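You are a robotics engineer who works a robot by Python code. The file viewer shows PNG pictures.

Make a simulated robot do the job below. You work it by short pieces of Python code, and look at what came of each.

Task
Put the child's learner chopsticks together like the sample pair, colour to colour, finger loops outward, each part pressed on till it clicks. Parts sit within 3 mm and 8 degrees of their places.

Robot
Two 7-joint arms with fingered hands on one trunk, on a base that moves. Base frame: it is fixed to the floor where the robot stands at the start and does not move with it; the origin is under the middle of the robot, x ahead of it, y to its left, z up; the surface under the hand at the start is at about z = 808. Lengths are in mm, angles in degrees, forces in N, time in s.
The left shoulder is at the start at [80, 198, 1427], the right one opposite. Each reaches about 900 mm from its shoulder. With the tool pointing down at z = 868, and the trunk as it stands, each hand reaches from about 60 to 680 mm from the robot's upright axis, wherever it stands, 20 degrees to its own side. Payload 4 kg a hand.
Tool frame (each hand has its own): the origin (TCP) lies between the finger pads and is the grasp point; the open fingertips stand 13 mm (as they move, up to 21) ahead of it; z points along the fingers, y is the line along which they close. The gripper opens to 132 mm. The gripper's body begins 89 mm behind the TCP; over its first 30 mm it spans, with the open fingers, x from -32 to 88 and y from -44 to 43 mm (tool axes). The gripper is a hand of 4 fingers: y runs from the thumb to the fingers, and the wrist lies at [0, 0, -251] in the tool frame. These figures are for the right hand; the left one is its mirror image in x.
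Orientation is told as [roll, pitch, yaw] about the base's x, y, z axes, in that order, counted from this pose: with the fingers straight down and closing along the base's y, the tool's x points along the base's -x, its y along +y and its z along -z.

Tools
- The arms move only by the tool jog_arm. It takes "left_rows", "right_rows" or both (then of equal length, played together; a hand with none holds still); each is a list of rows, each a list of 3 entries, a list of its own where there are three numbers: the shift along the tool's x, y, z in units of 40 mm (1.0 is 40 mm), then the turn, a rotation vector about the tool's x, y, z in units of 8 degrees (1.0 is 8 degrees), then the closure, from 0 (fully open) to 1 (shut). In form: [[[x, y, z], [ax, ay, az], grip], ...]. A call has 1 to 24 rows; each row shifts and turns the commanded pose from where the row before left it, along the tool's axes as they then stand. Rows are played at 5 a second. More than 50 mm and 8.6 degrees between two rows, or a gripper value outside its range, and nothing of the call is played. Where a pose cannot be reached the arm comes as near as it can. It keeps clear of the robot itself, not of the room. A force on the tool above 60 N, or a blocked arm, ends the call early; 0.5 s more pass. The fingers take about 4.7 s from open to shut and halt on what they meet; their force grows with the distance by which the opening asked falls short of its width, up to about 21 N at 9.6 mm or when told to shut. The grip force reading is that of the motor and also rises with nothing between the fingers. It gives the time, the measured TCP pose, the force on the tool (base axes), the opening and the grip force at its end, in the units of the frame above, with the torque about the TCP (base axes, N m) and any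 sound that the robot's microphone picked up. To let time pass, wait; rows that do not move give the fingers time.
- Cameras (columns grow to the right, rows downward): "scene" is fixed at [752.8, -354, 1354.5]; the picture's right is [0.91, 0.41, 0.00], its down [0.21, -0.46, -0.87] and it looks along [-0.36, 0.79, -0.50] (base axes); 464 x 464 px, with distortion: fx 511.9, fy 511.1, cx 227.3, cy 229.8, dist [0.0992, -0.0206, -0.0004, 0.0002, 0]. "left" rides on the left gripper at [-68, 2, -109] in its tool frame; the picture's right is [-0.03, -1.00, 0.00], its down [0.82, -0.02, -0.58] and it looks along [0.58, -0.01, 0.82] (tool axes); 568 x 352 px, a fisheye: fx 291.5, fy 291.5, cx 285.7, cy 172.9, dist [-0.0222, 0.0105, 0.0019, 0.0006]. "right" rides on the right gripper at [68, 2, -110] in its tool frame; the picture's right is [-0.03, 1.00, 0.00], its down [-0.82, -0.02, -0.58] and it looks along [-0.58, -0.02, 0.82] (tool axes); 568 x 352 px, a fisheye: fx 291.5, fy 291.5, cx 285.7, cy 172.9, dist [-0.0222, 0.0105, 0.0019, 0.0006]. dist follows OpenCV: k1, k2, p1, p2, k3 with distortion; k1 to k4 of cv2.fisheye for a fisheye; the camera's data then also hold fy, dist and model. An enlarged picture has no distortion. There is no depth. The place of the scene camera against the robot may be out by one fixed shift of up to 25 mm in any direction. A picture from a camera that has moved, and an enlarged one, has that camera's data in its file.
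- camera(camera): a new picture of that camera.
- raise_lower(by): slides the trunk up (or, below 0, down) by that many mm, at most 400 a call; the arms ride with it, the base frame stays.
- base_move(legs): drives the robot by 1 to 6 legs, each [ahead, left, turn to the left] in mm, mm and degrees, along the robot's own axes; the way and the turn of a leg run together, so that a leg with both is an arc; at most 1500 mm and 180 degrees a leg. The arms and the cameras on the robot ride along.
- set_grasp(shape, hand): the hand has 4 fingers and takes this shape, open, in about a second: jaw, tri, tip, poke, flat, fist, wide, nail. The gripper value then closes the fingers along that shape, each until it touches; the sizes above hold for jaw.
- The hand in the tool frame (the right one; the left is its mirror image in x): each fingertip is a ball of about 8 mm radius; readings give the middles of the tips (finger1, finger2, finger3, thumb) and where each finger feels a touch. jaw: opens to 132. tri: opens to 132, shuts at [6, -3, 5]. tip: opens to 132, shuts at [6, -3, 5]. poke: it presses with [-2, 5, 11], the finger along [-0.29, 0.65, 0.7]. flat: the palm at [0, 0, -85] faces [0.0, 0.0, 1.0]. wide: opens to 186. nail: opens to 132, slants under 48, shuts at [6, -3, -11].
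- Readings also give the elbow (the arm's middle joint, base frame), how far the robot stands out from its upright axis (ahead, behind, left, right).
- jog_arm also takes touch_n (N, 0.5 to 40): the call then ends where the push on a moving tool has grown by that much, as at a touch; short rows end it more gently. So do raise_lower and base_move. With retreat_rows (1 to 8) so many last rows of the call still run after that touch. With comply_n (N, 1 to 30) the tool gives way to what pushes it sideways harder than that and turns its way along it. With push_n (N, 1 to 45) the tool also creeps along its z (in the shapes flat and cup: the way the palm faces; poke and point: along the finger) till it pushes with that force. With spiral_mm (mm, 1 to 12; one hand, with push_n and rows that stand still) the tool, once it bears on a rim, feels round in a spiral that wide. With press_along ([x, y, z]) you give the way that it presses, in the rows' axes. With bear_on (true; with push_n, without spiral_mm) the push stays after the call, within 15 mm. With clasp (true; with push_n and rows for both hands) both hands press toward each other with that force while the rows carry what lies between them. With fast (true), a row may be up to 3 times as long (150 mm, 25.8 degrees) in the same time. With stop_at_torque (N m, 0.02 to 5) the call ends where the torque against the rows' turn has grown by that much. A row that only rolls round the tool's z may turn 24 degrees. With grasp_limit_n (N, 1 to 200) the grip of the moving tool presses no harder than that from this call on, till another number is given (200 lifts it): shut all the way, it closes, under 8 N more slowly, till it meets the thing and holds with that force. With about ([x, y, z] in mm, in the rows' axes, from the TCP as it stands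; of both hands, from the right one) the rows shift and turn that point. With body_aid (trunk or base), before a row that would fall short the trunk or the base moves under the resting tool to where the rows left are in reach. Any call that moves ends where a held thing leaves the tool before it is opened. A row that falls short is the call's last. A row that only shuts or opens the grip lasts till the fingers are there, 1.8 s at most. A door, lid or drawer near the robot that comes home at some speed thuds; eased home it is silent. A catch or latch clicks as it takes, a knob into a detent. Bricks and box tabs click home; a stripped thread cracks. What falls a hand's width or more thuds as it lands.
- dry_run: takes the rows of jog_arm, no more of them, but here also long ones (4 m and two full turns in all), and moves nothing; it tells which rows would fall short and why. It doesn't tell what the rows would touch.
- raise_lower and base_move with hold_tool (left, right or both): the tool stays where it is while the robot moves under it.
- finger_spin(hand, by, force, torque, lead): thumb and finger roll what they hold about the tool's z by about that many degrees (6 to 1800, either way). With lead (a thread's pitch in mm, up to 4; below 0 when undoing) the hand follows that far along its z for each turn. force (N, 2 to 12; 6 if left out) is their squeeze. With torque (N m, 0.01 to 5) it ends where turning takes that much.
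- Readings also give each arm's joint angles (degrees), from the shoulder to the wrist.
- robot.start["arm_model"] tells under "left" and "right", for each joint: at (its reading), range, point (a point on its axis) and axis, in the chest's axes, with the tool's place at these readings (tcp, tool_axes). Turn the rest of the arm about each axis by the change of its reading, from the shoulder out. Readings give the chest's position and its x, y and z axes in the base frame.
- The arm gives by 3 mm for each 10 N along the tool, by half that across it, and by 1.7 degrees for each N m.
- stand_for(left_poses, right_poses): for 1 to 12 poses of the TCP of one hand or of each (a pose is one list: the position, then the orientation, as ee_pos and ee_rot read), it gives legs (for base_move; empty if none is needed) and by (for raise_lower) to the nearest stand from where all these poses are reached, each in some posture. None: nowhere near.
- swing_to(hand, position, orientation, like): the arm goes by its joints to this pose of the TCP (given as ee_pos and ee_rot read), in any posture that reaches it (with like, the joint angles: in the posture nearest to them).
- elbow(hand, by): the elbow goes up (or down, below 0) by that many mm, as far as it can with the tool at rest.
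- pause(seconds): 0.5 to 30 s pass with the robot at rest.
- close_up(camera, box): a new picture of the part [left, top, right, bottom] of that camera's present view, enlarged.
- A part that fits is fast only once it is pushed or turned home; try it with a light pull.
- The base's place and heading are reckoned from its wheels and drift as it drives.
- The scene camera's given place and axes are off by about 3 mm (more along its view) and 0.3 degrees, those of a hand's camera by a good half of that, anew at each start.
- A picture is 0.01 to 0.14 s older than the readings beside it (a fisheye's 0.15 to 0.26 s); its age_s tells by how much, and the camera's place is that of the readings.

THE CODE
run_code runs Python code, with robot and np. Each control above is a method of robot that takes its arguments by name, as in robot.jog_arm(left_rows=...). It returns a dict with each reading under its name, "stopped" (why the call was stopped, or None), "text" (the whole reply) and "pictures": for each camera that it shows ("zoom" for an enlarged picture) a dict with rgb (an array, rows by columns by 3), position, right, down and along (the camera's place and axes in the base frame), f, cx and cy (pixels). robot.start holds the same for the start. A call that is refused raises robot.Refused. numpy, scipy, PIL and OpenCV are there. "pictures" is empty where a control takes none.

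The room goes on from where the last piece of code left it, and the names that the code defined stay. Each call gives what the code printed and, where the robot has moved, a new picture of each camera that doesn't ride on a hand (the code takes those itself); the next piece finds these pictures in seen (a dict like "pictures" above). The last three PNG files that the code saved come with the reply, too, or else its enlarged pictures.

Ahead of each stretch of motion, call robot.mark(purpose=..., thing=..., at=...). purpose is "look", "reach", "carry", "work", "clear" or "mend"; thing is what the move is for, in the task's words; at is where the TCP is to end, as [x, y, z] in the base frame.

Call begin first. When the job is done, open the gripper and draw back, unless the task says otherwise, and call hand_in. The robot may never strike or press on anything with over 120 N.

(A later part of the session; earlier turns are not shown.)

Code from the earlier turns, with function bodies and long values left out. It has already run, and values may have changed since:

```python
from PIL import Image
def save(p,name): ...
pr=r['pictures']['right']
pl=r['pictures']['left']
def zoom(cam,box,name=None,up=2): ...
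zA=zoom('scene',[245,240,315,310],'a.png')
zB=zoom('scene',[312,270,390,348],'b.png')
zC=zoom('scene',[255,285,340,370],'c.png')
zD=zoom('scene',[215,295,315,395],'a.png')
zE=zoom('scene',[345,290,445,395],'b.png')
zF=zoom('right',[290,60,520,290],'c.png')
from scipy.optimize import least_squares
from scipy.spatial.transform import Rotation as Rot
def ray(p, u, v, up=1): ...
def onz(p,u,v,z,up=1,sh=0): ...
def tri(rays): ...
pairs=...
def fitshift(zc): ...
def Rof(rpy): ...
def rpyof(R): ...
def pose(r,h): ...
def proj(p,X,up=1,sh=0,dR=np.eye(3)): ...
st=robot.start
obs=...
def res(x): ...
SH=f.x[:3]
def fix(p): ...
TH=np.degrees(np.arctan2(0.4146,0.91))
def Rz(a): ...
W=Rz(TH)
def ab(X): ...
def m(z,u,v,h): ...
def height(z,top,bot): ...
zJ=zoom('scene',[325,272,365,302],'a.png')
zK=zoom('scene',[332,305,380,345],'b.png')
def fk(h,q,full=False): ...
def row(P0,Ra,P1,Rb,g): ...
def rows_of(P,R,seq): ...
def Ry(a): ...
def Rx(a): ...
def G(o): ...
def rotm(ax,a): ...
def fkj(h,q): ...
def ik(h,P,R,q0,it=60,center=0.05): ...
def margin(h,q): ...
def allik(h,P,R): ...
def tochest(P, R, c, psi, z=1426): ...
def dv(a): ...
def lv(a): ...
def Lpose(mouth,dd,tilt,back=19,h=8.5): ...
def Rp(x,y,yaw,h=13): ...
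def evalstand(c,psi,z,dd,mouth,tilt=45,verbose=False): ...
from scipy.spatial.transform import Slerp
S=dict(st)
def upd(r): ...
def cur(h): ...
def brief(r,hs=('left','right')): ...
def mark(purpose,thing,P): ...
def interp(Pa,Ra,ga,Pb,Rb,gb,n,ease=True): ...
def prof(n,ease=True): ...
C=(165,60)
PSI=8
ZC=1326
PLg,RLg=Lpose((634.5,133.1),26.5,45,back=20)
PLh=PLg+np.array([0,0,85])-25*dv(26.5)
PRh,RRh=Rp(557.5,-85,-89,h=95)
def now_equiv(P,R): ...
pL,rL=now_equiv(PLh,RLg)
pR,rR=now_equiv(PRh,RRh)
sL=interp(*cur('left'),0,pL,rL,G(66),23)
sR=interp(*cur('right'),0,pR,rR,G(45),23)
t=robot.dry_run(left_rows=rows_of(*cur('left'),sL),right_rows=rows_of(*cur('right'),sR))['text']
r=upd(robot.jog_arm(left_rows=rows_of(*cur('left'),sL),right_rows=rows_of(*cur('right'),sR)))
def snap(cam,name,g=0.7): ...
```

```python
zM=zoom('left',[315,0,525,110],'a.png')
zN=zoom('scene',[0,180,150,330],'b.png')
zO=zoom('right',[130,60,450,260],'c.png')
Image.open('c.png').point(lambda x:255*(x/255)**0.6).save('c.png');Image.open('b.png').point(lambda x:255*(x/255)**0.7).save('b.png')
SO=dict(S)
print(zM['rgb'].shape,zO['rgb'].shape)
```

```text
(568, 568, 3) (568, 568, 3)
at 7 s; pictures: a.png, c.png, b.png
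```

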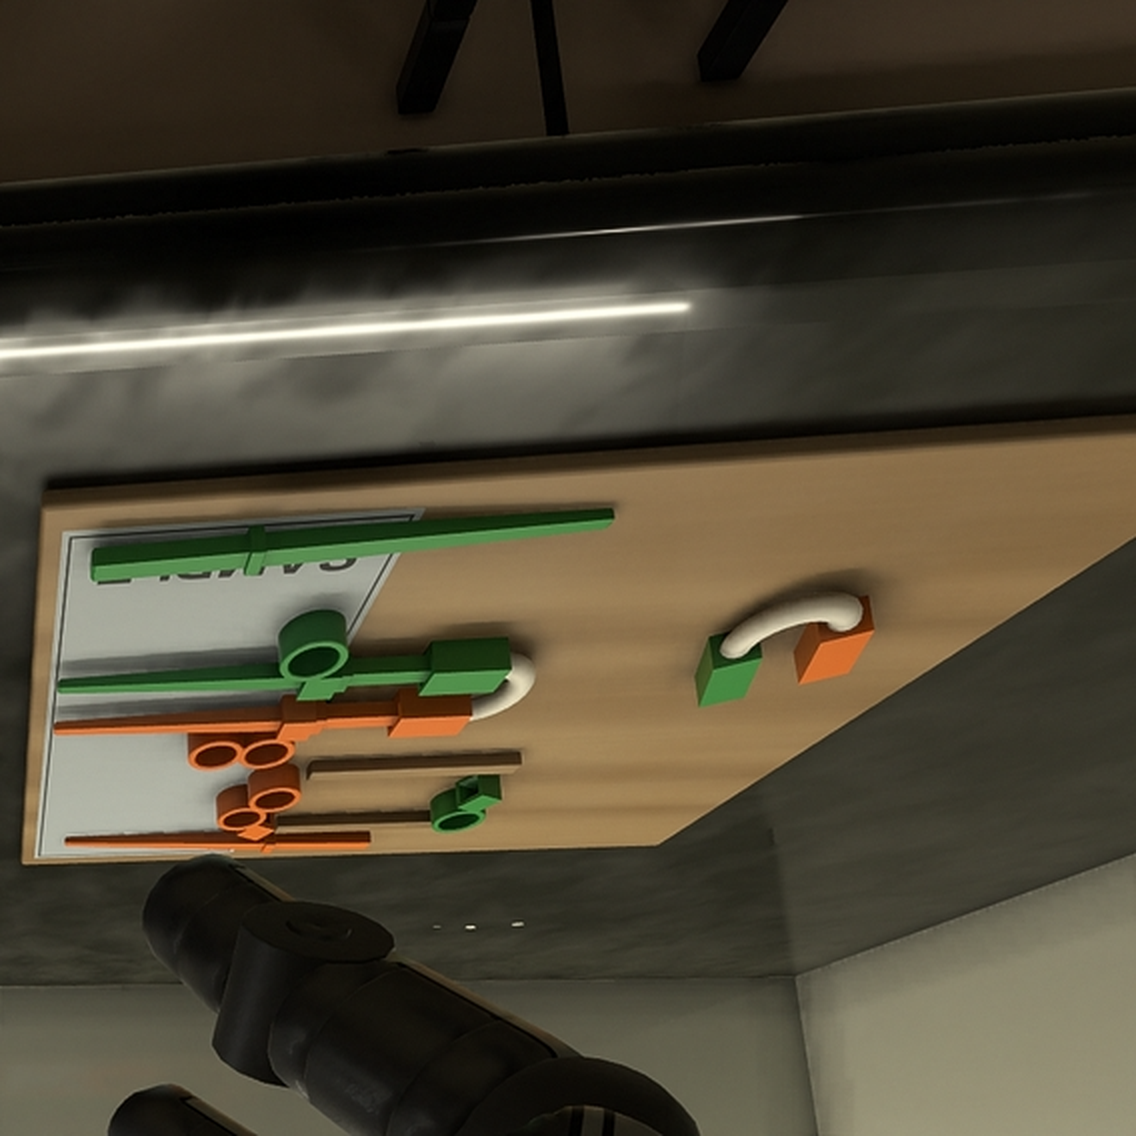

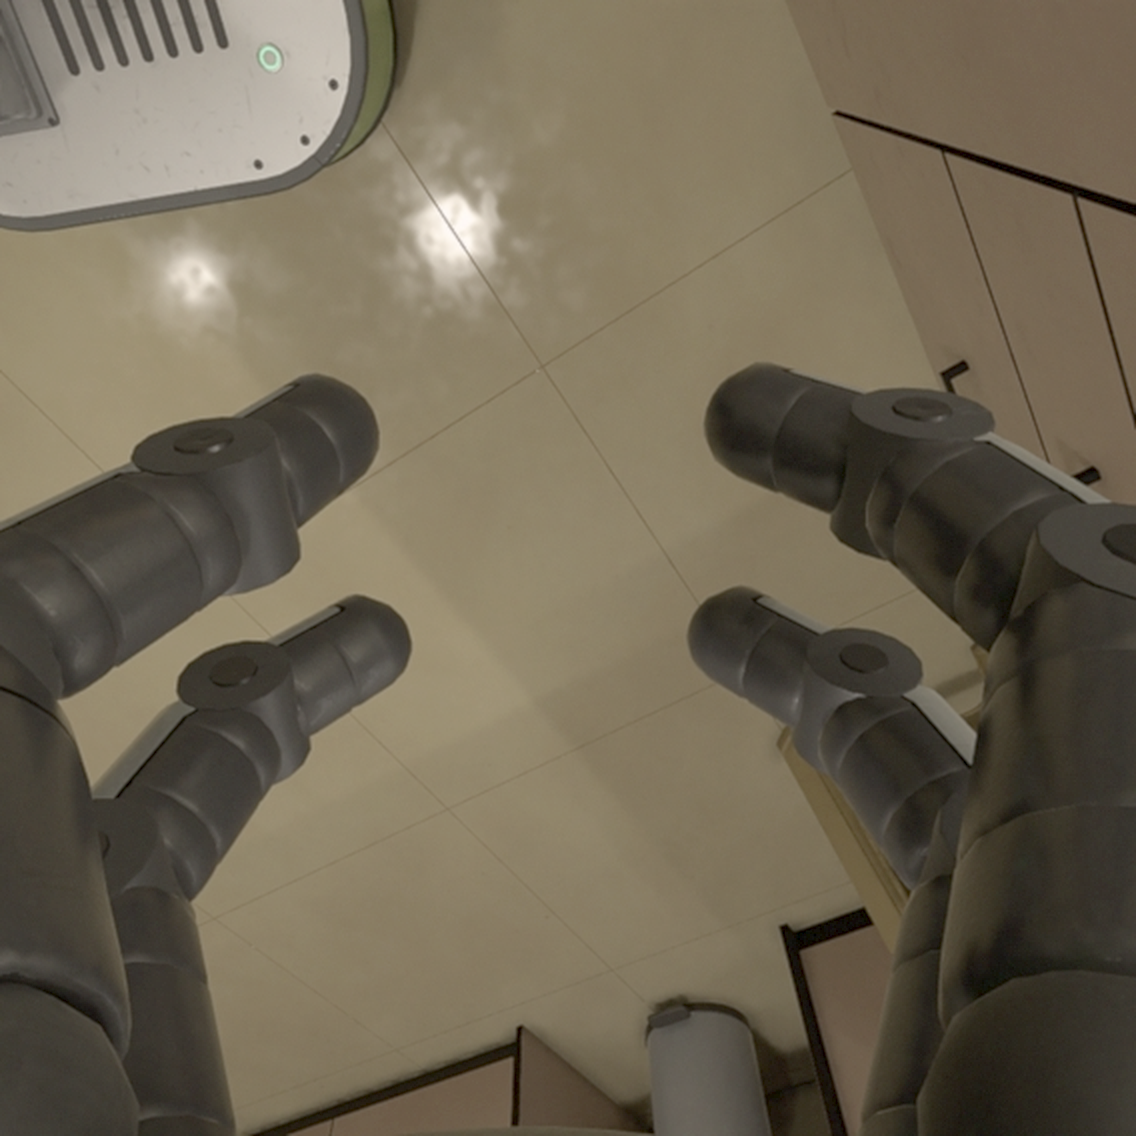

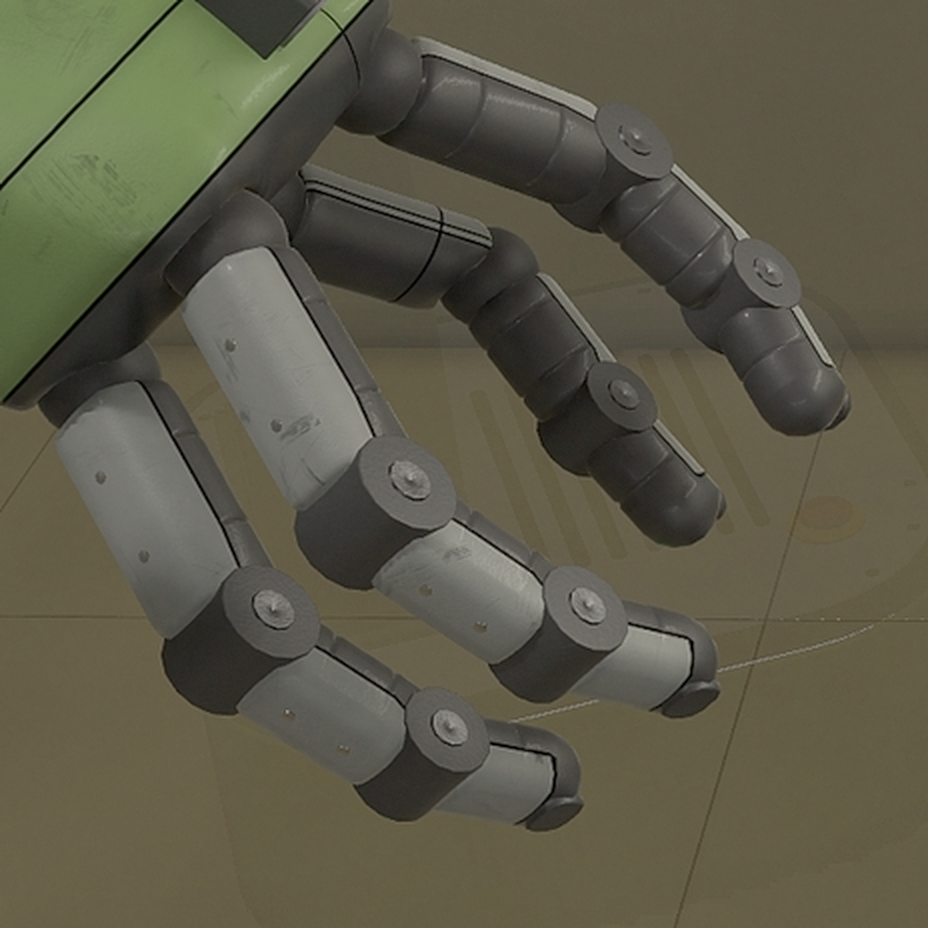

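```python
third={'card_nl':(62,532),'card_nr':(35,858),'card_fl':(426,507),'hinge_o1':(845,677),'hinge_o2':(801,683),'hinge_g2':(700,706),'hinge_g1':(745,699),'ring_g':(313,660),'ring_o2':(216,755),'ring_o1':(266,753)}
for k,uv in third.items():
    a,b=pairs[k]
    X,e=tri([ray(zM,*uv,2),ray(*b,up=2)]); X2,e2=tri([ray(zM,*uv,2),ray(fix(a[0]),a[1],a[2],2)])
    print(k,ab(X),np.array(e),ab(X2),np.array(e2))
def toolray(z,u,v,SS,h,up=2):
    P,R=pose(SS,h);o,d=ray(z,u,v,up);return R.T@(o-P),R.T@d
for n,uv,x in[('dip',(921,408),29),('pip',(1138,540),30),('dip2',(863,657),-7),('dipT',(203,440),29),('tip1',(765,424),17.5),('tipT',(319,434),17.7),('tip2',(737,635),-18),('tip3',(362,644),-18.4)]:
    o,d=toolray(zO,*uv,SO,'right');print(n,o+d*(x-o[0])/d[0])
def ona(z,u,v,a):
    o,d=ray(z,u,v,2);o=ab(o);d=ab(d);return o+d*(a-o[0])/d[0]
X,e=tri([ray(zM,415,100,2),ray(pr,657,65,2)]);print('handle',ab(X),e)
print('cab foot',ab(onz(zO,835,115,100,2)),ab(onz(zO,835,115,0,2)))
```

```text
card_nl [ 555.2  -149.11  809.77] [0.15 0.15] [ 549.72 -148.2   816.84] [2.25 2.25]
card_nr [ 816.1  -143.81  805.73] [0.66 0.66] [ 798.89 -142.89  815.44] [2.43 2.43]
card_fl [554.4  -30.63 807.84] [0.26 0.26] [548.66 -32.89 815.44] [2.28 2.28]
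hinge_o1 [630.65 160.19 824.14] [1.26 1.26] [624.94 153.84 829.6 ] [1.49 1.49]
hinge_o2 [640.41 151.65 819.94] [0.45 0.45] [631.53 144.01 827.51] [1.87 1.87]
hinge_g2 [654.35 123.78 819.69] [0.55 0.55] [644.74 116.53 827.82] [2.14 2.14]
hinge_g1 [644.08 133.19 823.69] [0.63 0.63] [638.5  128.45 828.79] [1.51 1.51]
ring_g [612.22 -47.38 820.92] [0.52 0.52] [605.28 -49.11 828.86] [2.92 2.92]
ring_o2 [678.37 -68.82 821.27] [0.2 0.2] [669.81 -69.66 828.31] [2.36 2.36]
ring_o1 [680.04 -45.56 819.85] [0.16 0.16] [669.24 -47.69 828.95] [2.93 2.93]
dip [ 29.    45.84 -10.35]
pip [ 30.    52.79 -43.45]
dip2 [ -7.    45.06 -12.22]
dipT [ 29.   -38.55 -14.81]
tip1 [17.5  33.49 13.09]
tipT [ 17.7  -33.08  12.81]
tip2 [-18.    32.06   8.33]
tip3 [-18.4  -31.29   8.43]
handle [445.22 -73.04 798.44] [np.float64(8.062951654748419), np.float64(8.062951654748371)]
cab foot [ 494.14 -507.33  100.  ] [ 513.84 -529.64    0.  ]
at 7 s; pictures: none, as the robot has not moved
```

```python
from PIL import ImageDraw
def show(z,name,pts=(),circ=(),lines=(),up=2,g=0.7,crop=None):
    im=Image.fromarray(z['rgb']); im=im.resize((im.width*up,im.height*up),Image.LANCZOS).point(lambda x:255*(x/255)**g); d=ImageDraw.Draw(im)
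    for X in pts:
        u,v=proj(z,X,up); d.line([u-6,v,u+6,v],fill='red'); d.line([u,v-6,u,v+6],fill='red')
    for X,rad in circ:
        n=X-z['position'];n/=np.linalg.norm(n);e1=np.cross(n,z['down']);e1/=np.linalg.norm(e1);e2=np.cross(n,e1)
        d.line([tuple(proj(z,X+rad*(e1*np.cos(t)+e2*np.sin(t)),up)) for t in np.linspace(0,2*np.pi,50)],fill='cyan')
    for L in lines: d.line([tuple(proj(z,X,up)) for X in L],fill='magenta')
    if crop: im=im.crop(crop)
    im.save(name)
def tipsW(SS,h):
    P,R=pose(SS,h); return [P+R@np.array(t) for t in SS[h+'_fingertips']]
zP=zoom('left',[150,70,420,240])
show(zP,'a.png',circ=[(t,8) for t in tipsW(SO,'left')],pts=tipsW(SO,'left'))
show(zO,'b.png',circ=[(t,8) for t in tipsW(SO,'right')],pts=tipsW(SO,'right'))
show(fix(zN),'c.png',circ=[(t,8) for t in tipsW(SO,'left')],pts=tipsW(SO,'left'))
print([proj(zP,t,2) for t in tipsW(SO,'left')],[proj(zO,t,2) for t in tipsW(SO,'right')],[proj(fix(zN),t,2) for t in tipsW(SO,'left')])
for z,h in((zP,'left'),(zO,'right')):
    P,R=pose(SO,h);print(R.T@(z['position']-P),R.T@z['along'],R.T@z['right'])
```

```text
[array([217.38, 426.82]), array([259.63, 669.79]), array([864.28, 684.68]), array([912.49, 441.51])] [array([759.56, 446.64]), array([732.42, 647.45]), array([368.32, 654.72]), array([328.28, 455.05])] [array([532.13, 788.28]), array([667.25, 680.43]), array([800.76, 407.01]), array([680.57, 516.54])]
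[ -70.11    1.35 -111.45] [ 0.58 -0.02  0.82] [-0.02 -1.   -0.  ]
[  69.14    2.64 -108.6 ] [-0.58 -0.01  0.82] [-0.03  1.    0.  ]
at 7 s; pictures: a.png, b.png, c.png
```

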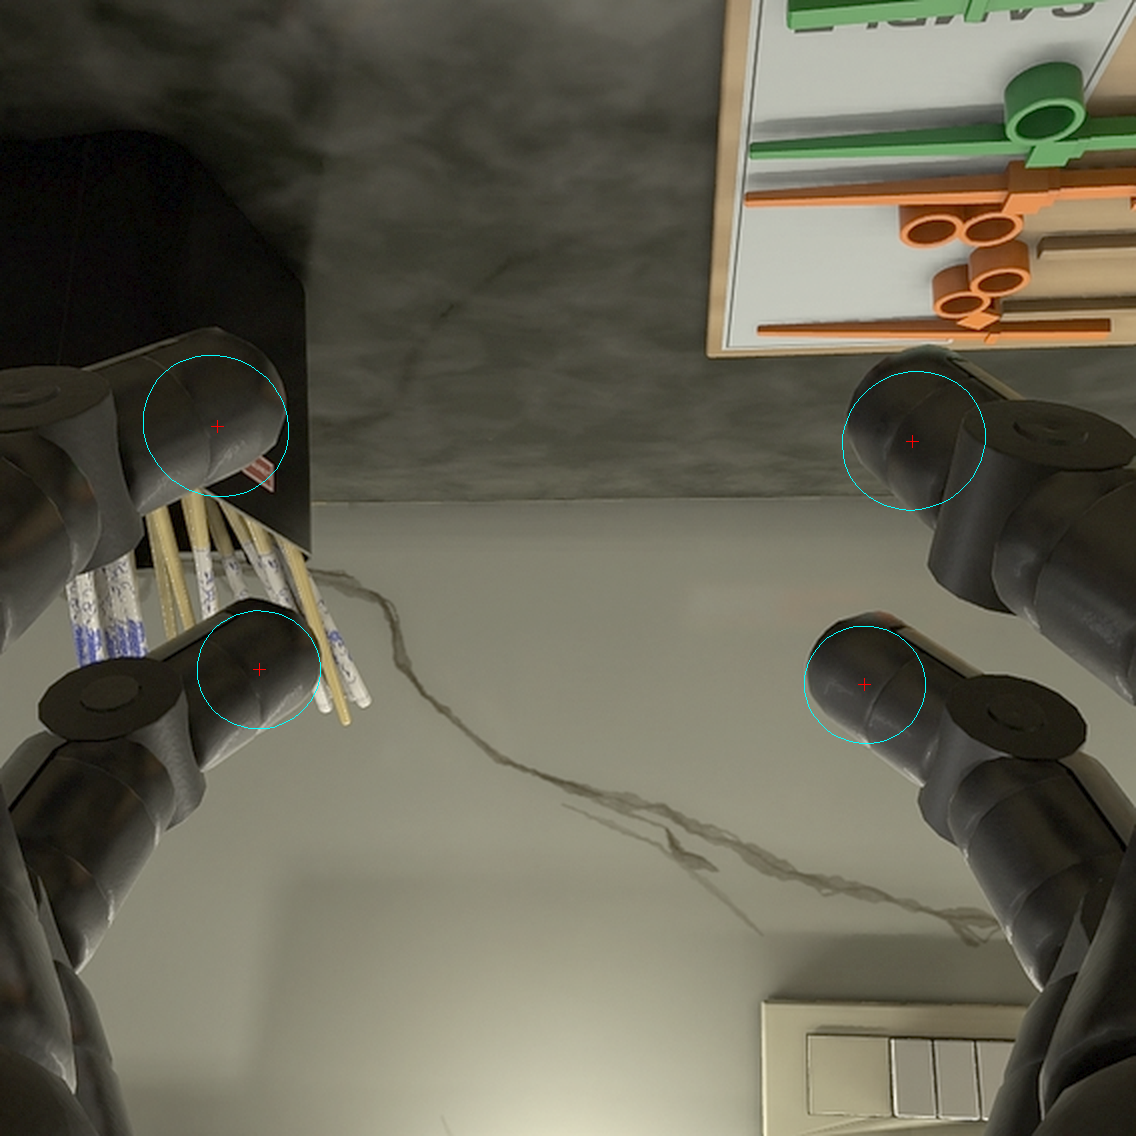

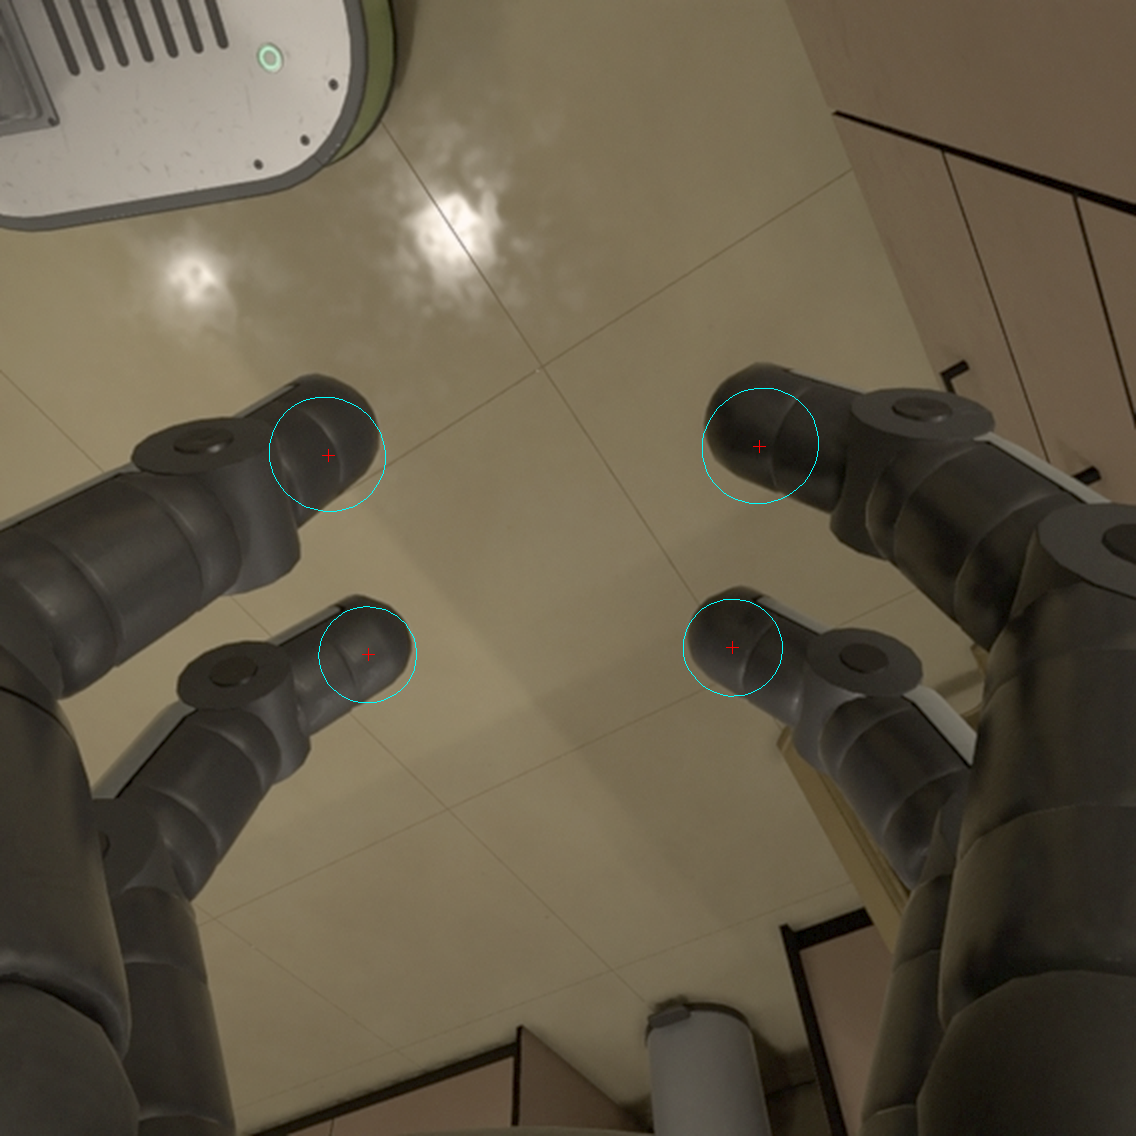

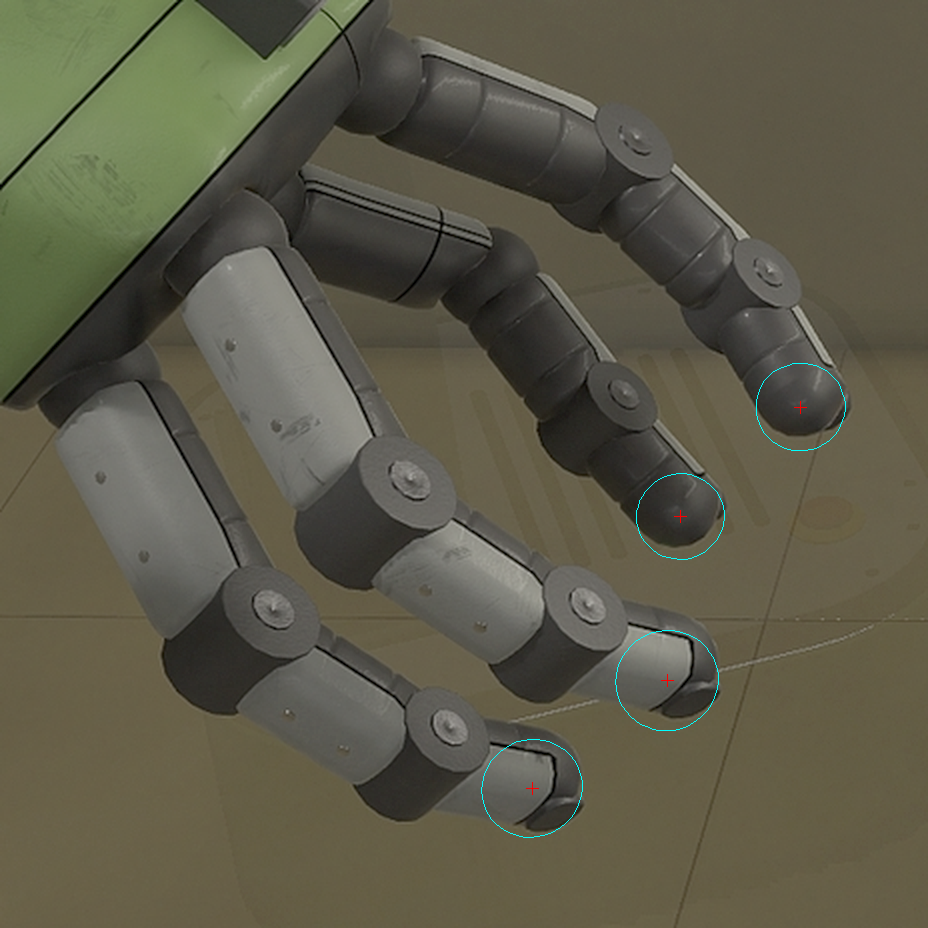

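```python
r=robot.camera(camera='left'); print(r.keys(), r['text'])
for p,h in((pl,'left'),(pr,'right')):
    P,R=pose(st,h);print(R.T@(p['position']-P),(R.T@p['along']).round(4).tolist(),(R.T@p['right']).round(4).tolist())
r=robot.dry_run(left_rows=[[[0,0,0],[0,0,0],0.5]],right_rows=[[[0,0,0],[0,0,0],0.66]]);print(r['text'])
print(tipsW(SO,'left'),tipsW(SO,'right'))
```

```text
dict_keys(['stopped', 'text', 'taken', 'pictures']) taken
[ -67.29    3.63 -107.71] [0.5769, -0.0155, 0.8167] [-0.0267, -0.9997, -0.0002]
[  68.11    1.69 -109.22] [-0.5756, -0.0129, 0.8176] [-0.0247, 0.9997, -0.0017]
every row is in reach
left fingertips at the last pose, as now bent (base frame): [[447.0, -45.0, 1012.0], [471.0, -37.0, 1038.0], [445.0, 41.0, 1038.0], [421.0, 32.0, 1012.0]]
right fingertips at the last pose, as now bent (base frame): [[403.0, -185.0, 1008.0], [399.0, -221.0, 1008.0], [338.0, -214.0, 1008.0], [343.0, -178.0, 1008.0]]
[array([ 448.49,  -45.48, 1012.44]), array([ 473.04,  -37.64, 1037.02]), array([ 446.54,   40.17, 1037.75]), array([ 423.04,   31.42, 1012.32])] [array([ 404.06, -186.26, 1009.35]), array([ 399.46, -221.47, 1009.24]), array([ 339.44, -214.71, 1008.74]), array([ 343.31, -178.82, 1009.25])]
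at 7 s; pictures: scene
```

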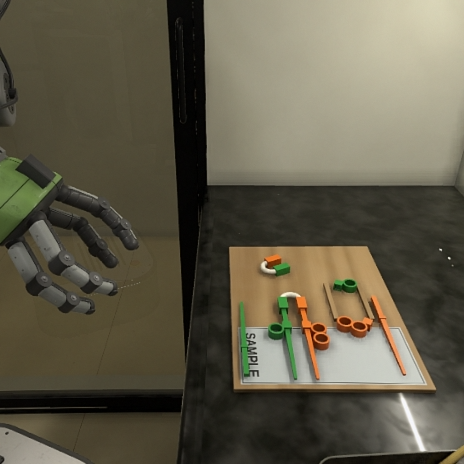

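```python
x0,y0,h0=S['robot x, y, heading']
C=(158,60)
tgt=W@np.array([*C,0]); dth=TH+PSI-h0
D=Rz(-h0)@(tgt-np.array([x0,y0,0]))
th=np.radians(dth)
leg=Rz(-dth/2)@D*(th/2)/np.sin(th/2)
print(D,leg,dth)
mark('reach','hinge and green chopstick',PLh)
r=upd(robot.base_move(legs=[[float(leg[0]),float(leg[1]),float(dth)]])); brief(r); print(r['robot x, y, heading'],tgt,r['stands out'],r['chest position'])
```

```text
[116.81 113.71   0.  ] [145.98  77.4    0.  ] 32.594218382753546
t 9.3 stopped None
left P [ 595.63  111.26 1028.5 ] rpy [  -0.2    45.   -153.19] F [-1.23 -0.54 -0.3 ] T [0.   0.03 0.  ] open 65.2 gf 0.1 
  tips [[-18.1, 40.9, 4.8], [17.5, 41.3, 5.7], [17.8, -40.9, 5.4], [-17.9, -40.1, 5.6]] q [-53.3, -22.9, 43.0, 91.1, 99.8, 114.0, 114.9]
right P [ 551.68  -92.56 1012.8 ] rpy [ -0.1    0.4  -88.69] F [ 0.42 -0.52  0.9 ] T [ 0.05 -0.   -0.02] open 45.6 gf 0.0 
  tips [[17.5, 31.1, 5.1], [-18.0, 30.7, 4.9], [-18.4, -29.7, 5.4], [17.7, -30.1, 5.2]] q [0.7, -36.0, 59.9, 93.8, 107.5, 162.6, 113.3]
[117.6, 109.7, 32.5] [118.9  120.11   0.  ] [486.0, 275.0, 333.0, 275.0] [120.9, 114.3, 1428.7]
at 9 s; pictures: scene
```

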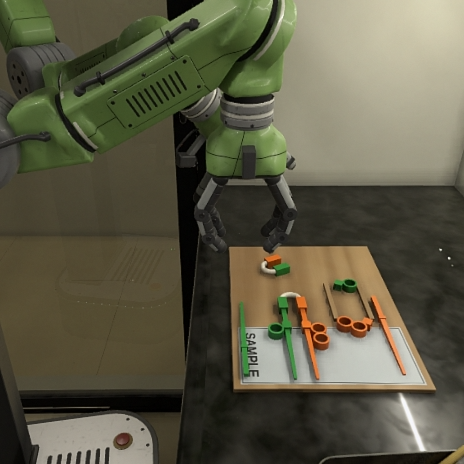

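```python
hR1=zoom('right',[160,0,440,200]); hL1=zoom('left',[200,0,380,100]); S1=dict(S)
r=upd(robot.raise_lower(by=-103)); brief(r); print(r['chest position'])
hR2=zoom('right',[150,20,450,300]); hL2=zoom('left',[200,10,380,150]); S2=dict(S)
show(hR1,'a.png');show(hR2,'b.png');show(hL2,'c.png')
for z,h,SS in((hR1,'right',S1),(hR2,'right',S2),(hL1,'left',S1),(hL2,'left',S2)):
    P,R=pose(SS,h);print(R.T@(z['position']-P),(R.T@z['along']).round(4).tolist(),(R.T@z['right']).round(4).tolist())
```

```text
t 11.1 stopped None
left P [594.81 110.65 927.2 ] rpy [  -0.3    45.1  -153.19] F [ 0.58  0.07 -0.3 ] T [-0.02  0.01 -0.04] open 65.2 gf 0.1 
  tips [[-18.1, 40.9, 4.8], [17.5, 41.3, 5.7], [17.8, -40.9, 5.4], [-17.9, -40.1, 5.6]] q [-53.2, -22.1, 41.4, 92.1, 99.8, 114.0, 114.8]
right P [550.82 -91.29 911.  ] rpy [ -0.1    0.5  -88.79] F [ 0.78 -0.46 -0.1 ] T [-0.    0.01  0.  ] open 45.6 gf 0.0 
  tips [[17.5, 31.1, 5.1], [-18.0, 30.7, 4.9], [-18.4, -29.7, 5.4], [17.7, -30.1, 5.2]] q [0.7, -35.5, 59.1, 94.1, 107.7, 162.5, 113.5]
[120.7, 113.2, 1329.5]
[  69.59    2.2  -110.32] [-0.5773, -0.0162, 0.8164] [-0.0264, 0.9997, 0.0012]
[  67.96    2.64 -109.42] [-0.5772, -0.0134, 0.8165] [-0.025, 0.9997, -0.0014]
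[ -70.04   -0.14 -109.08] [0.5789, -0.0139, 0.8153] [-0.0233, -0.9997, -0.0005]
[ -69.76    0.03 -109.25] [0.5771, -0.011, 0.8165] [-0.023, -0.9997, 0.0029]
at 11 s; pictures: scene, a.png, b.png, c.png
```

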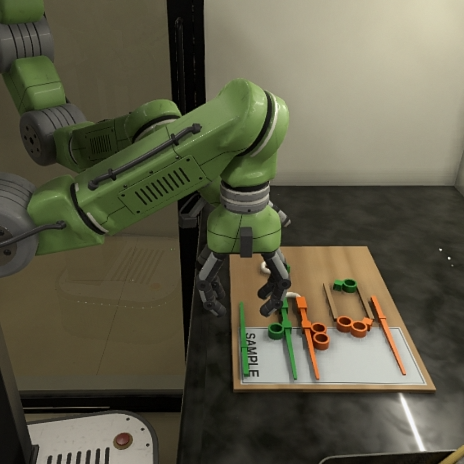

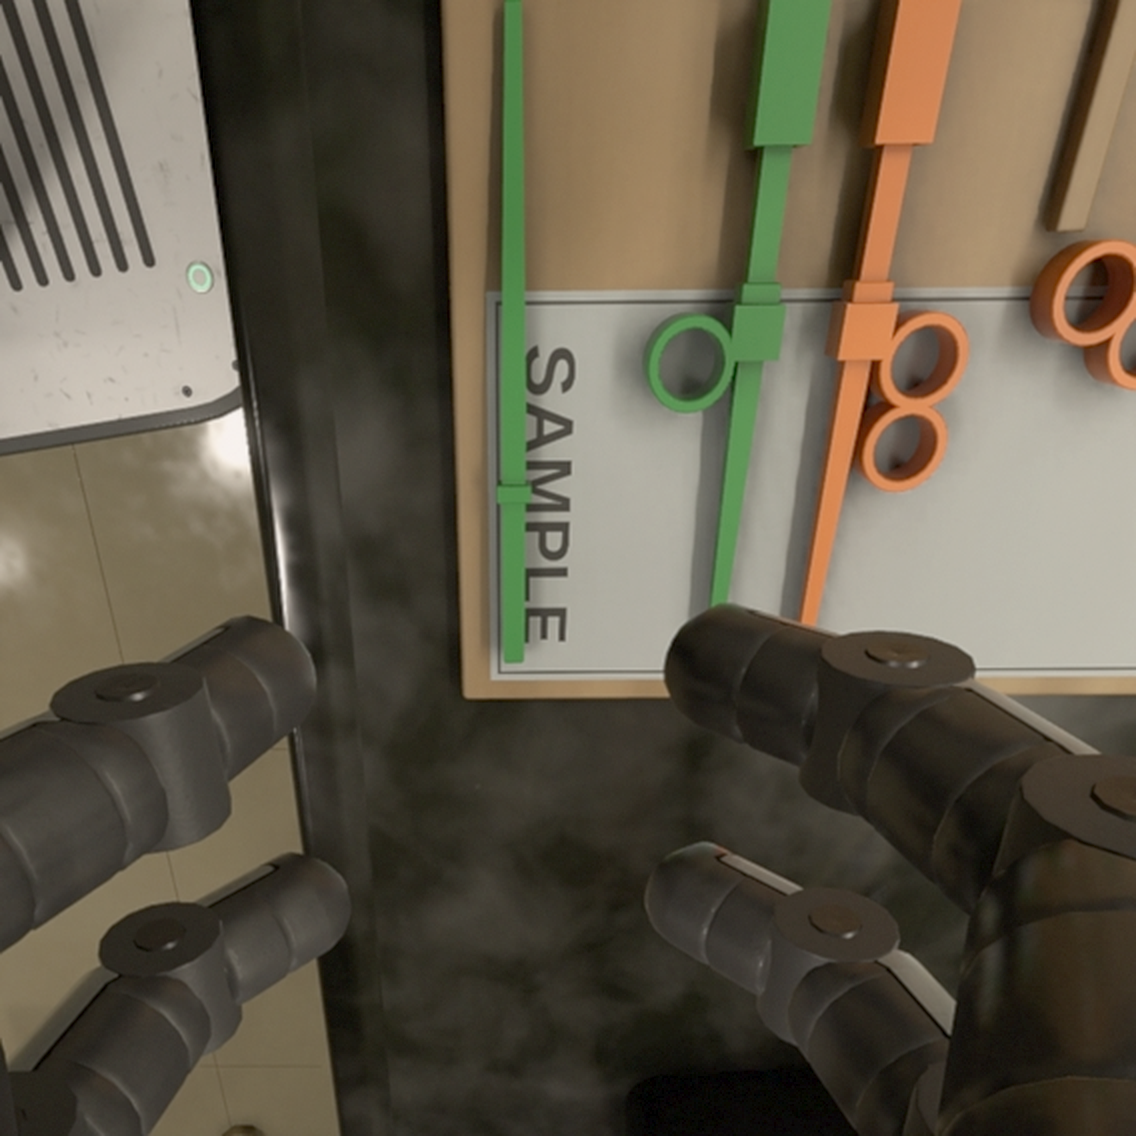

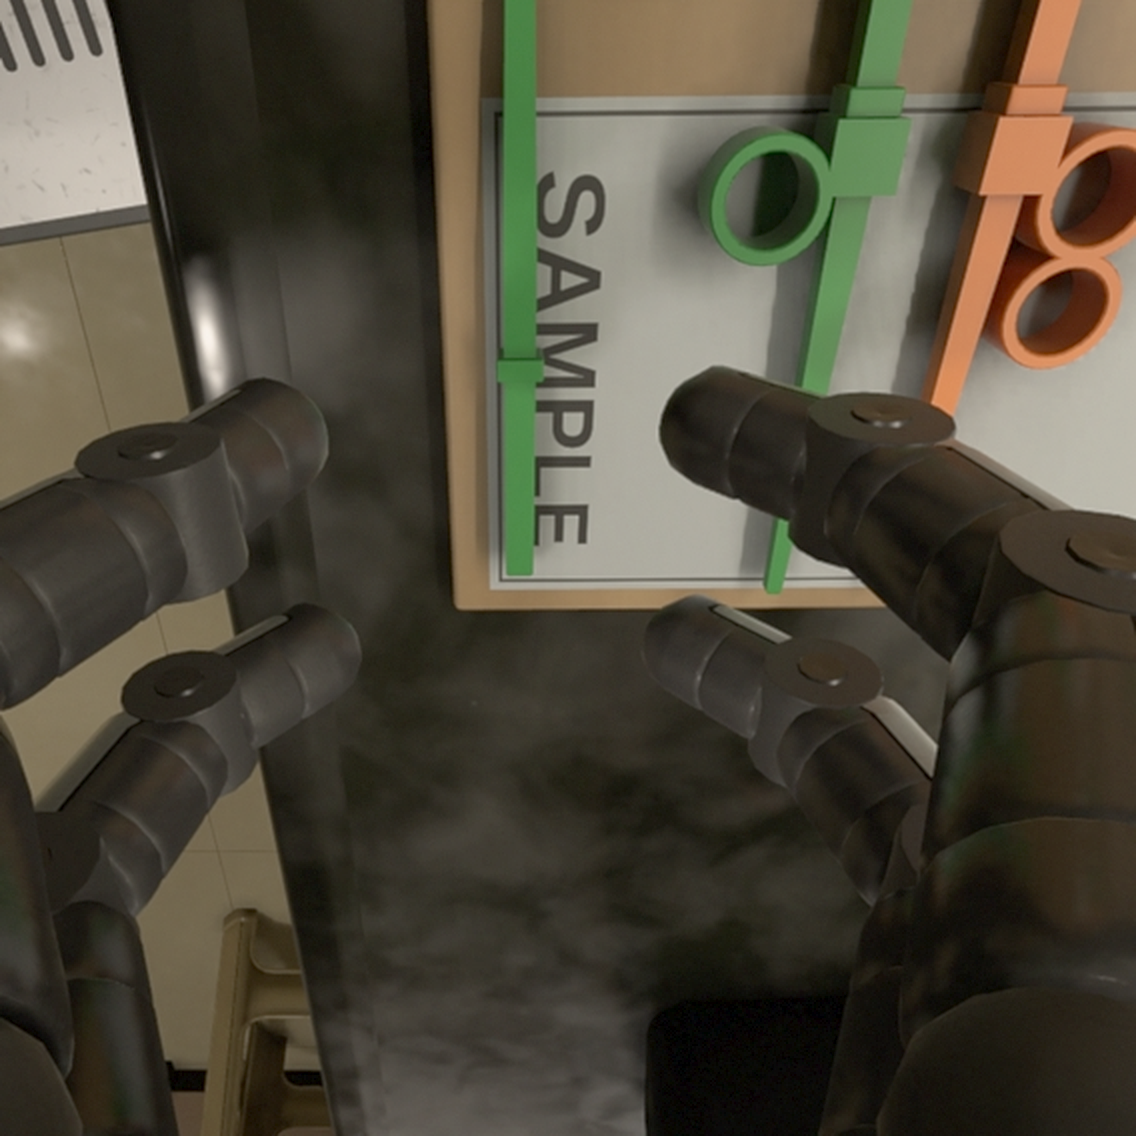

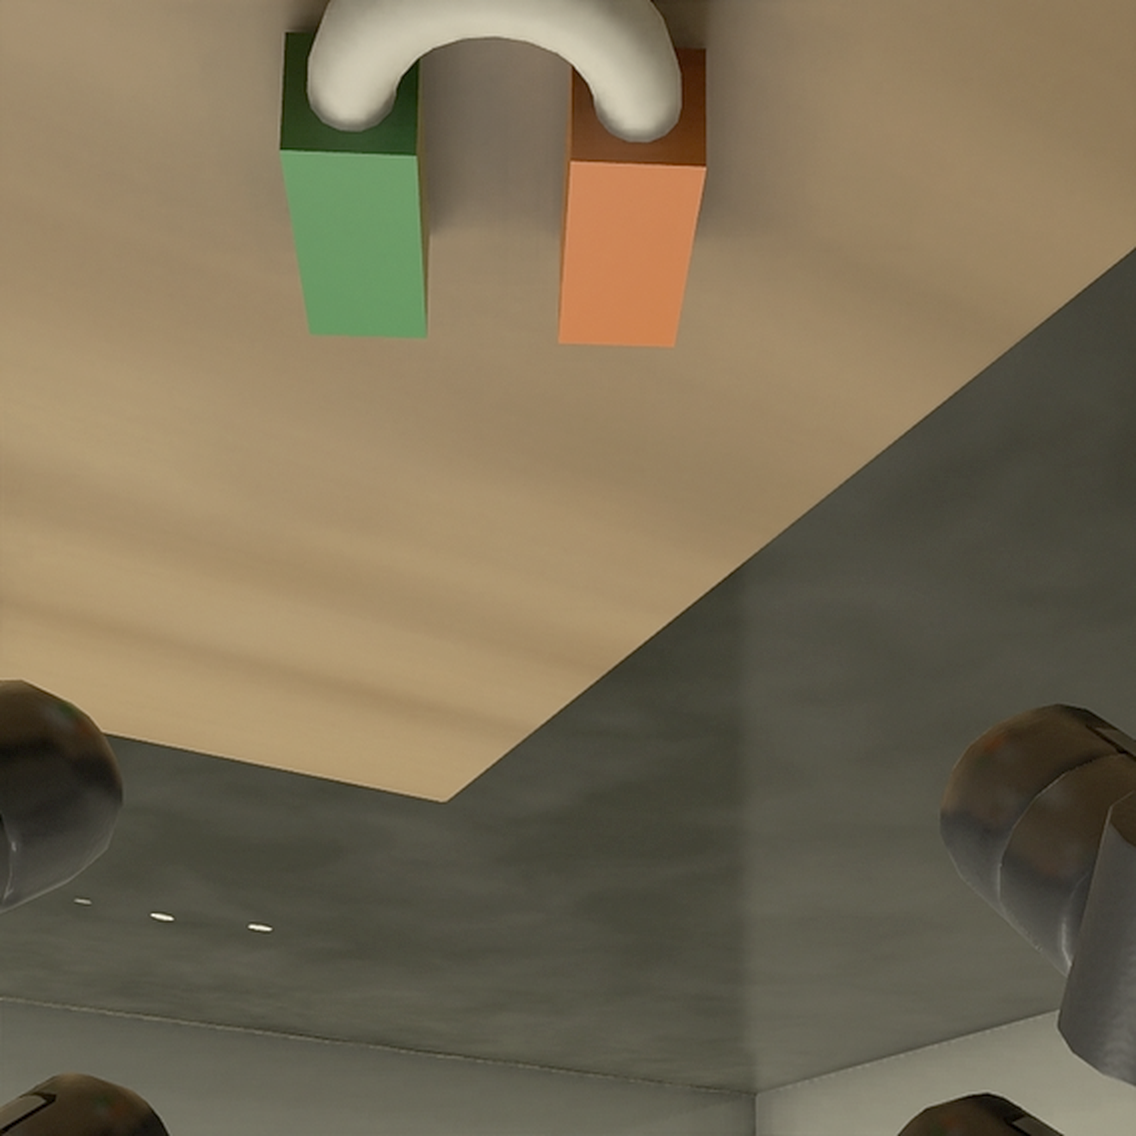

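```python
NOM={'left':(np.array([-68.,2,-109]),np.array([-0.0245,-0.9997,0.0]),np.array([0.5774,-0.0141,0.8163])),'right':(np.array([68.,2,-110]),np.array([-0.0255,0.9997,0]),np.array([-0.5772,-0.0147,0.8165]))}
def camT(h):
    p,rt,al=NOM[h];al=al/np.linalg.norm(al);rt=rt-al*(rt@al);rt/=np.linalg.norm(rt);return p,np.array([rt,np.cross(al,rt),al]).T
def camR(z): return np.array([z['right'],z['down'],z['along']]).T
def toolest(z,SS,h):
    p,Rc=camT(h);R1=Rot.from_matrix(camR(z)@Rc.T);P,R=pose(SS,h)
    Rm=Rot.concatenate([R1,Rot.from_matrix(R)]).mean().as_matrix()
    return (P+z['position']-Rm@p)/2,Rm
def nrm(z,u,v,up=2):
    d=np.array([((u+.5)/up-.5-z['cx'])/z['f'],((v+.5)/up-.5-z['cy'])/z['f'],1]);return d/np.linalg.norm(d)
views={'F':('right',toolest(zF,st,'right'),0),'M':('left',toolest(zM,SO,'left'),0),'R1':('right',toolest(hR1,S1,'right'),1),'R2':('right',toolest(hR2,S2,'right'),1),'L2':('left',toolest(hL2,S2,'left'),1),'L0':('left',toolest(pl,st,'left'),0)}
O=[]
for k,(a,b) in pairs.items():
    if k in('sg_tip','o_tip','g_butt'):continue
    if k.startswith('ring'): a=(a[0],a[1],{'ring_g':472,'ring_o1':466,'ring_o2':581}[k])
    O+=[('S',k,nrm(*a)),('F',k,nrm(*b))]
for k,uv in third.items(): O.append(('M',k,nrm(zM,*uv)))
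for k,uv in {'hinge_o3':(258,240),'hinge_o4':(309,290),'hinge_g3':(370,349),'hinge_g4':(424,402),'hinge_g4b':(419,487)}.items(): O.append(('S',k,nrm(zA,*uv)))
for k,uv in {'hinge_o1':(674,347),'hinge_o2':(559,343),'hinge_g1':(427,338),'hinge_g2':(311,334),'hinge_o3':(705,167),'hinge_o4':(571,161),'hinge_g3':(416,155),'hinge_g4':(280,150),'hinge_g4b':(286,33)}.items(): O.append(('L2',k,nrm(hL2,*uv)))
for k,(a,b,c_) in {'sg1':((296,403),(736,305),(836,117)),'sg2':((393,402),(786,304),(911,116)),'sg3':((405,465),(779,360),(896,194)),'so1':((509,402),(846,303),(998,115)),'so4':((523,465),(837,360),(979,194))}.items():
    O+=[('S',k,nrm(zC,*a)),('R1',k,nrm(hR1,*b)),('R2',k,nrm(hR2,*c_))]
for k,(a,b) in {'k1':((269,248),(754,145)),'k2':((365,248),(811,144)),'k3':((475,247),(876,143)),'k4':((571,246),(933,142))}.items(): O+=[('S',k,nrm(zC,*a)),('R1',k,nrm(hR1,*b))]
O+=[('R1','card_nl',nrm(hR1,491,679)),('R2','card_nl',nrm(hR2,490,589)),('R1','card_fl',nrm(hR1,486,292)),('R2','card_fl',nrm(hR2,481,97)),('R1','ring_g',nrm(hR1,691,363.5)),('R2','ring_g',nrm(hR2,771,200)),('R1','ring_o2',nrm(hR1,904,446)),('R2','ring_o2',nrm(hR2,1061,312))]
names=sorted({o[1] for o in O}); vn=list(views)
tipobs_scene=[('F',st['right_fingertips'][i],nrm(z,*uv)) for i,(z,X,uv) in enumerate(obs[:4])]+[('L0',st['left_fingertips'][i],nrm(z,*uv)) for i,(z,X,uv) in enumerate(obs[4:])]+[('M',SO['left_fingertips'][i],nrm(zN,*uv)) for i,uv in enumerate([(531,777),(666,666),(799,391),(677,503)])]
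tipobs_hand=[('left',SO['left_fingertips'][i],nrm(zP,*uv)) for i,uv in enumerate([(213,404),(259,662),(867,677),(920,418)])]+[('right',SO['right_fingertips'][i],nrm(zO,*uv)) for i,uv in enumerate([(764,425),(737,637),(363,646),(321,435)])]
def rv(x): return Rot.from_rotvec(np.radians(x)).as_matrix()
cen=np.array([550,200,0.])
def unpack(x):
    cams={'S':(np.array(zA['position'])+x[0:3],rv(x[3:6])@camR(zA))}
    hc={h:(camT(h)[0]+x[i:i+3],rv(x[i+3:i+6])@camT(h)[1]) for h,i in(('left',6),('right',12))}
    tools={}
    for j,v in enumerate(vn):
        h,(P,R),post=views[v];e=x[21+6*j:27+6*j];P=P+e[:3];R=rv(e[3:])@R
        if not post: P=Rz(x[20])@(P-cen)+cen+np.array([x[18],x[19],0]);R=Rz(x[20])@R
        tools[v]=(P,R);cams[v]=(P+R@hc[h][0],R@hc[h][1])
    return cams,hc,tools,dict(zip(names,x[21+6*len(vn):].reshape(-1,3)))
def res(x):
    cams,hc,tools,pts=unpack(x);out=[]
    for v,k,d in O: o,R=cams[v];out+=list(np.cross(pts[k]-o,R@d)/(0.6 if v in'FM' else 0.25))
    for v,t,d in tipobs_scene: o,R=cams['S'];out+=list(np.cross(tools[v][0]+tools[v][1]@np.array(t)-o,R@d)/0.9)
    for h,t,d in tipobs_hand: out+=list(np.cross(np.array(t)-hc[h][0],hc[h][1]@d)/0.7)
    zb=np.mean([pts[k][2] for k in('card_nl','card_nr','card_fl')])
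    out+=[(pts[k][2]-zb)/0.3 for k in('card_nl','card_nr','card_fl','hinge_g4b')]+[(pts[k][2]-zb-13.6)/0.4 for k in names if k[0] in'ks' or (k.startswith('hinge') and k[-1]!='b')]
    sig=np.r_[[15]*3,[.3]*3,([1.7]*3+[.2]*3)*2,10,10,1.5,([.6]*3+[.08]*3)*len(vn)]
    return np.r_[out,x[:len(sig)]/sig]
x0=np.zeros(21+6*len(vn));x0[:3]=SH
cams,_,_,_=unpack(np.r_[x0,np.zeros(3*len(names))])
x0=np.r_[x0,np.concatenate([tri([(cams[v][0],cams[v][1]@d) for v,kk,d in O if kk==k])[0] for k in names])]
f=least_squares(res,x0);x=f.x;sd=np.sqrt(np.diag(np.linalg.inv(f.jac.T@f.jac)))
print(x[:21],'\n',sd[:21],'\n',x[21:21+6*len(vn)].reshape(-1,6),np.sqrt(np.mean(f.fun**2)),np.abs(f.fun).max())
cams,HC,tools,PTS=unpack(x)
for k in names: print(k,ab(PTS[k]))
for v in('R2','L2'): print(ab(tools[v][0]),rpyof(W.T@tools[v][1]))
```

```text
[ -6.3  -19.35  -7.84  -0.04  -0.31  -0.46   0.58  -0.83  -0.75  -0.01   0.18  -0.03  -2.02   0.67   1.83   0.07   0.03   0.04   1.49  -5.54  -0.63] 
 [1.88 2.13 2.05 0.1  0.11 0.13 0.53 0.47 0.63 0.12 0.12 0.11 0.5  0.47 0.56 0.12 0.12 0.11 0.76 0.97 0.14] 
 [[ 0.03 -0.53 -0.56 -0.01  0.02 -0.04]
 [ 0.19  0.63  0.26  0.01 -0.02 -0.  ]
 [-0.44 -0.12  0.15 -0.02  0.    0.03]
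 [ 0.52 -0.09 -0.02 -0.    0.01  0.  ]
 [-0.08  0.26  0.17  0.01 -0.    0.01]
 [-0.22 -0.12  0.   -0.   -0.    0.01]] 0.4181108773219887 1.5376199014710321
card_fl [548.5  -39.78 817.15]
card_nl [ 548.99 -154.09  817.19]
card_nr [ 797.95 -152.14  817.04]
hinge_g1 [639.12 119.22 830.7 ]
hinge_g2 [645.2  106.87 830.63]
hinge_g3 [614.13 106.96 830.75]
hinge_g4 [620.26  94.55 830.72]
hinge_g4b [620.29  94.55 817.01]
hinge_o1 [625.99 145.7  830.87]
hinge_o2 [632.11 133.52 830.68]
hinge_o3 [600.98 133.49 830.85]
hinge_o4 [607.04 121.13 830.81]
k1 [614.77  -8.82 830.9 ]
k2 [628.75  -8.7  830.84]
k3 [644.71  -8.56 830.86]
k4 [658.66  -8.41 830.89]
ring_g [605.13 -56.3  829.93]
ring_o1 [669.1  -55.53 830.17]
ring_o2 [669.36 -77.79 829.62]
sg1 [615.13 -42.41 830.55]
sg2 [628.71 -42.26 830.59]
sg3 [629.04 -55.4  830.6 ]
so1 [644.84 -42.15 830.47]
so4 [645.15 -55.46 830.58]
[551.63 -91.6  910.69] [ -0.07   0.5  -88.78]
[593.81 111.39 926.83] [  -0.26   45.1  -153.25]
at 11 s; pictures: none, as the robot has not moved
```

```python
SH=x[:3].copy();DR=rv(x[3:6]);ZB=817.1;hs=13.6
HO={h:(HC[h][0],HC[h][1]) for h in HC}
print('slv g',[m(zB,*uv,hs) for uv in [(290,113),(383,134),(359,182),(265,160)]], m(zB,457,151,13))
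print('slv g zJ',[m(zJ,*uv,hs) for uv in [(254,281),(207,377),(390,423)]],m(zJ,582,361,13))
print('slv o',[m(zK,*uv,hs) for uv in [(631,309),(793,362),(746,461)]], m(zK,531,480,13),m(zK,255,389,13))
print('g stick',m(zD,245,67,4),m(zD,290,729,9.8),[m(zD,*uv,10) for uv in [(241,464),(305,463),(308,484),(243,485)]])
print('o stick',m(zE,546,738,4),m(zE,284,58,9.8),[m(zE,*uv,10) for uv in [(328,233),(385,232),(392,250),(334,251)]])
print('rails',[m(zB,*uv,5.8) for uv in [(145,155),(192,154),(269,579),(568,153),(741,575),(690,576)]])
def tpt(h,z,u,v,xx):
    o,R=HO[h];d=R@nrm(z,u,v);return o+d*(xx-o[0])/d[0]
# left DIP/PIP discs seen by scene (x=+29 / -7 faces)
PM,RM=tools['M'];o,R=cams['S']
for n,uv,xx in[('dip2',(586,605),28),('pip2',(409,479),29),('dip1',(449,727),-8),('pip1',(271,608),-7),('dip3',(768,271),28),('pip3',(634,139),29),('dipT',(622,394),-8),('mcp3',(372,82),18),('mcp2',(228,250),18)]:
    oo=RM.T@(o-PM);d=RM.T@R@nrm(zN,*uv);print(n,oo+d*(xx-oo[0])/d[0])
for n,uv,xx in[('dip',(921,408),28),('dip2',(863,657),-8),('dipT',(203,440),28),('dip3',(233,670),-8)]: print('R45',n,tpt('right',zO,*uv,xx))
print('R45 pip',tpt('right',hR2,1112,552,29))
```

```text
slv g [array([718.47,  67.91, 830.7 ]), array([730.85,  62.76, 830.7 ]), array([725.09,  51.23, 830.7 ]), array([712.73,  56.51, 830.7 ])] [740.84  59.45 830.1 ]
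slv g zJ [array([718.56,  68.27, 830.7 ]), array([712.89,  56.41, 830.7 ]), array([725.06,  50.8 , 830.7 ])] [740.79  59.15 830.1 ]
slv o [array([743.27, -30.99, 830.7 ]), array([754.51, -37.44, 830.7 ]), array([747.89, -49.17, 830.7 ])] [730.9  -50.65 830.1 ] [711.68 -39.86 830.1 ]
g stick [555.24  18.32 821.1 ] [ 556.6 -144.2  826.9] [array([551.13, -88.7 , 827.1 ]), array([561.16, -88.51, 827.1 ]), array([561.42, -93.2 , 827.1 ]), array([551.3 , -93.39, 827.1 ])]
o stick [ 772.26 -137.37  821.1 ] [772.19  26.78 826.9 ] [array([767.17, -23.59, 827.1 ]), array([777.3 , -23.35, 827.1 ]), array([777.2 , -28.21, 827.1 ]), array([766.96, -28.46, 827.1 ])]
rails [array([698.4 ,  68.42, 822.9 ]), array([705.26,  68.66, 822.9 ]), array([698.74, -25.65, 822.9 ]), array([759.87,  68.82, 822.9 ]), array([761.12, -24.99, 822.9 ]), array([754.35, -25.18, 822.9 ])]
dip2 [ 28.    54.11 -13.22]
pip2 [ 29.    58.02 -46.73]
dip1 [ -8.    54.81 -13.39]
pip1 [ -7.    59.02 -47.2 ]
dip3 [ 28.   -50.7  -13.42]
pip3 [ 29.   -53.5  -47.12]
dipT [ -8.   -42.29 -16.62]
mcp3 [ 18.   -30.38 -87.75]
mcp2 [ 18.    29.07 -87.81]
R45 dip [ 28.    43.61 -14.74]
R45 dip2 [ -8.    43.84 -14.15]
R45 dipT [ 28.   -36.62 -18.87]
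R45 dip3 [ -8.   -43.25 -14.27]
R45 pip [ 29.    50.45 -47.09]
at 11 s; pictures: none, as the robot has not moved
```

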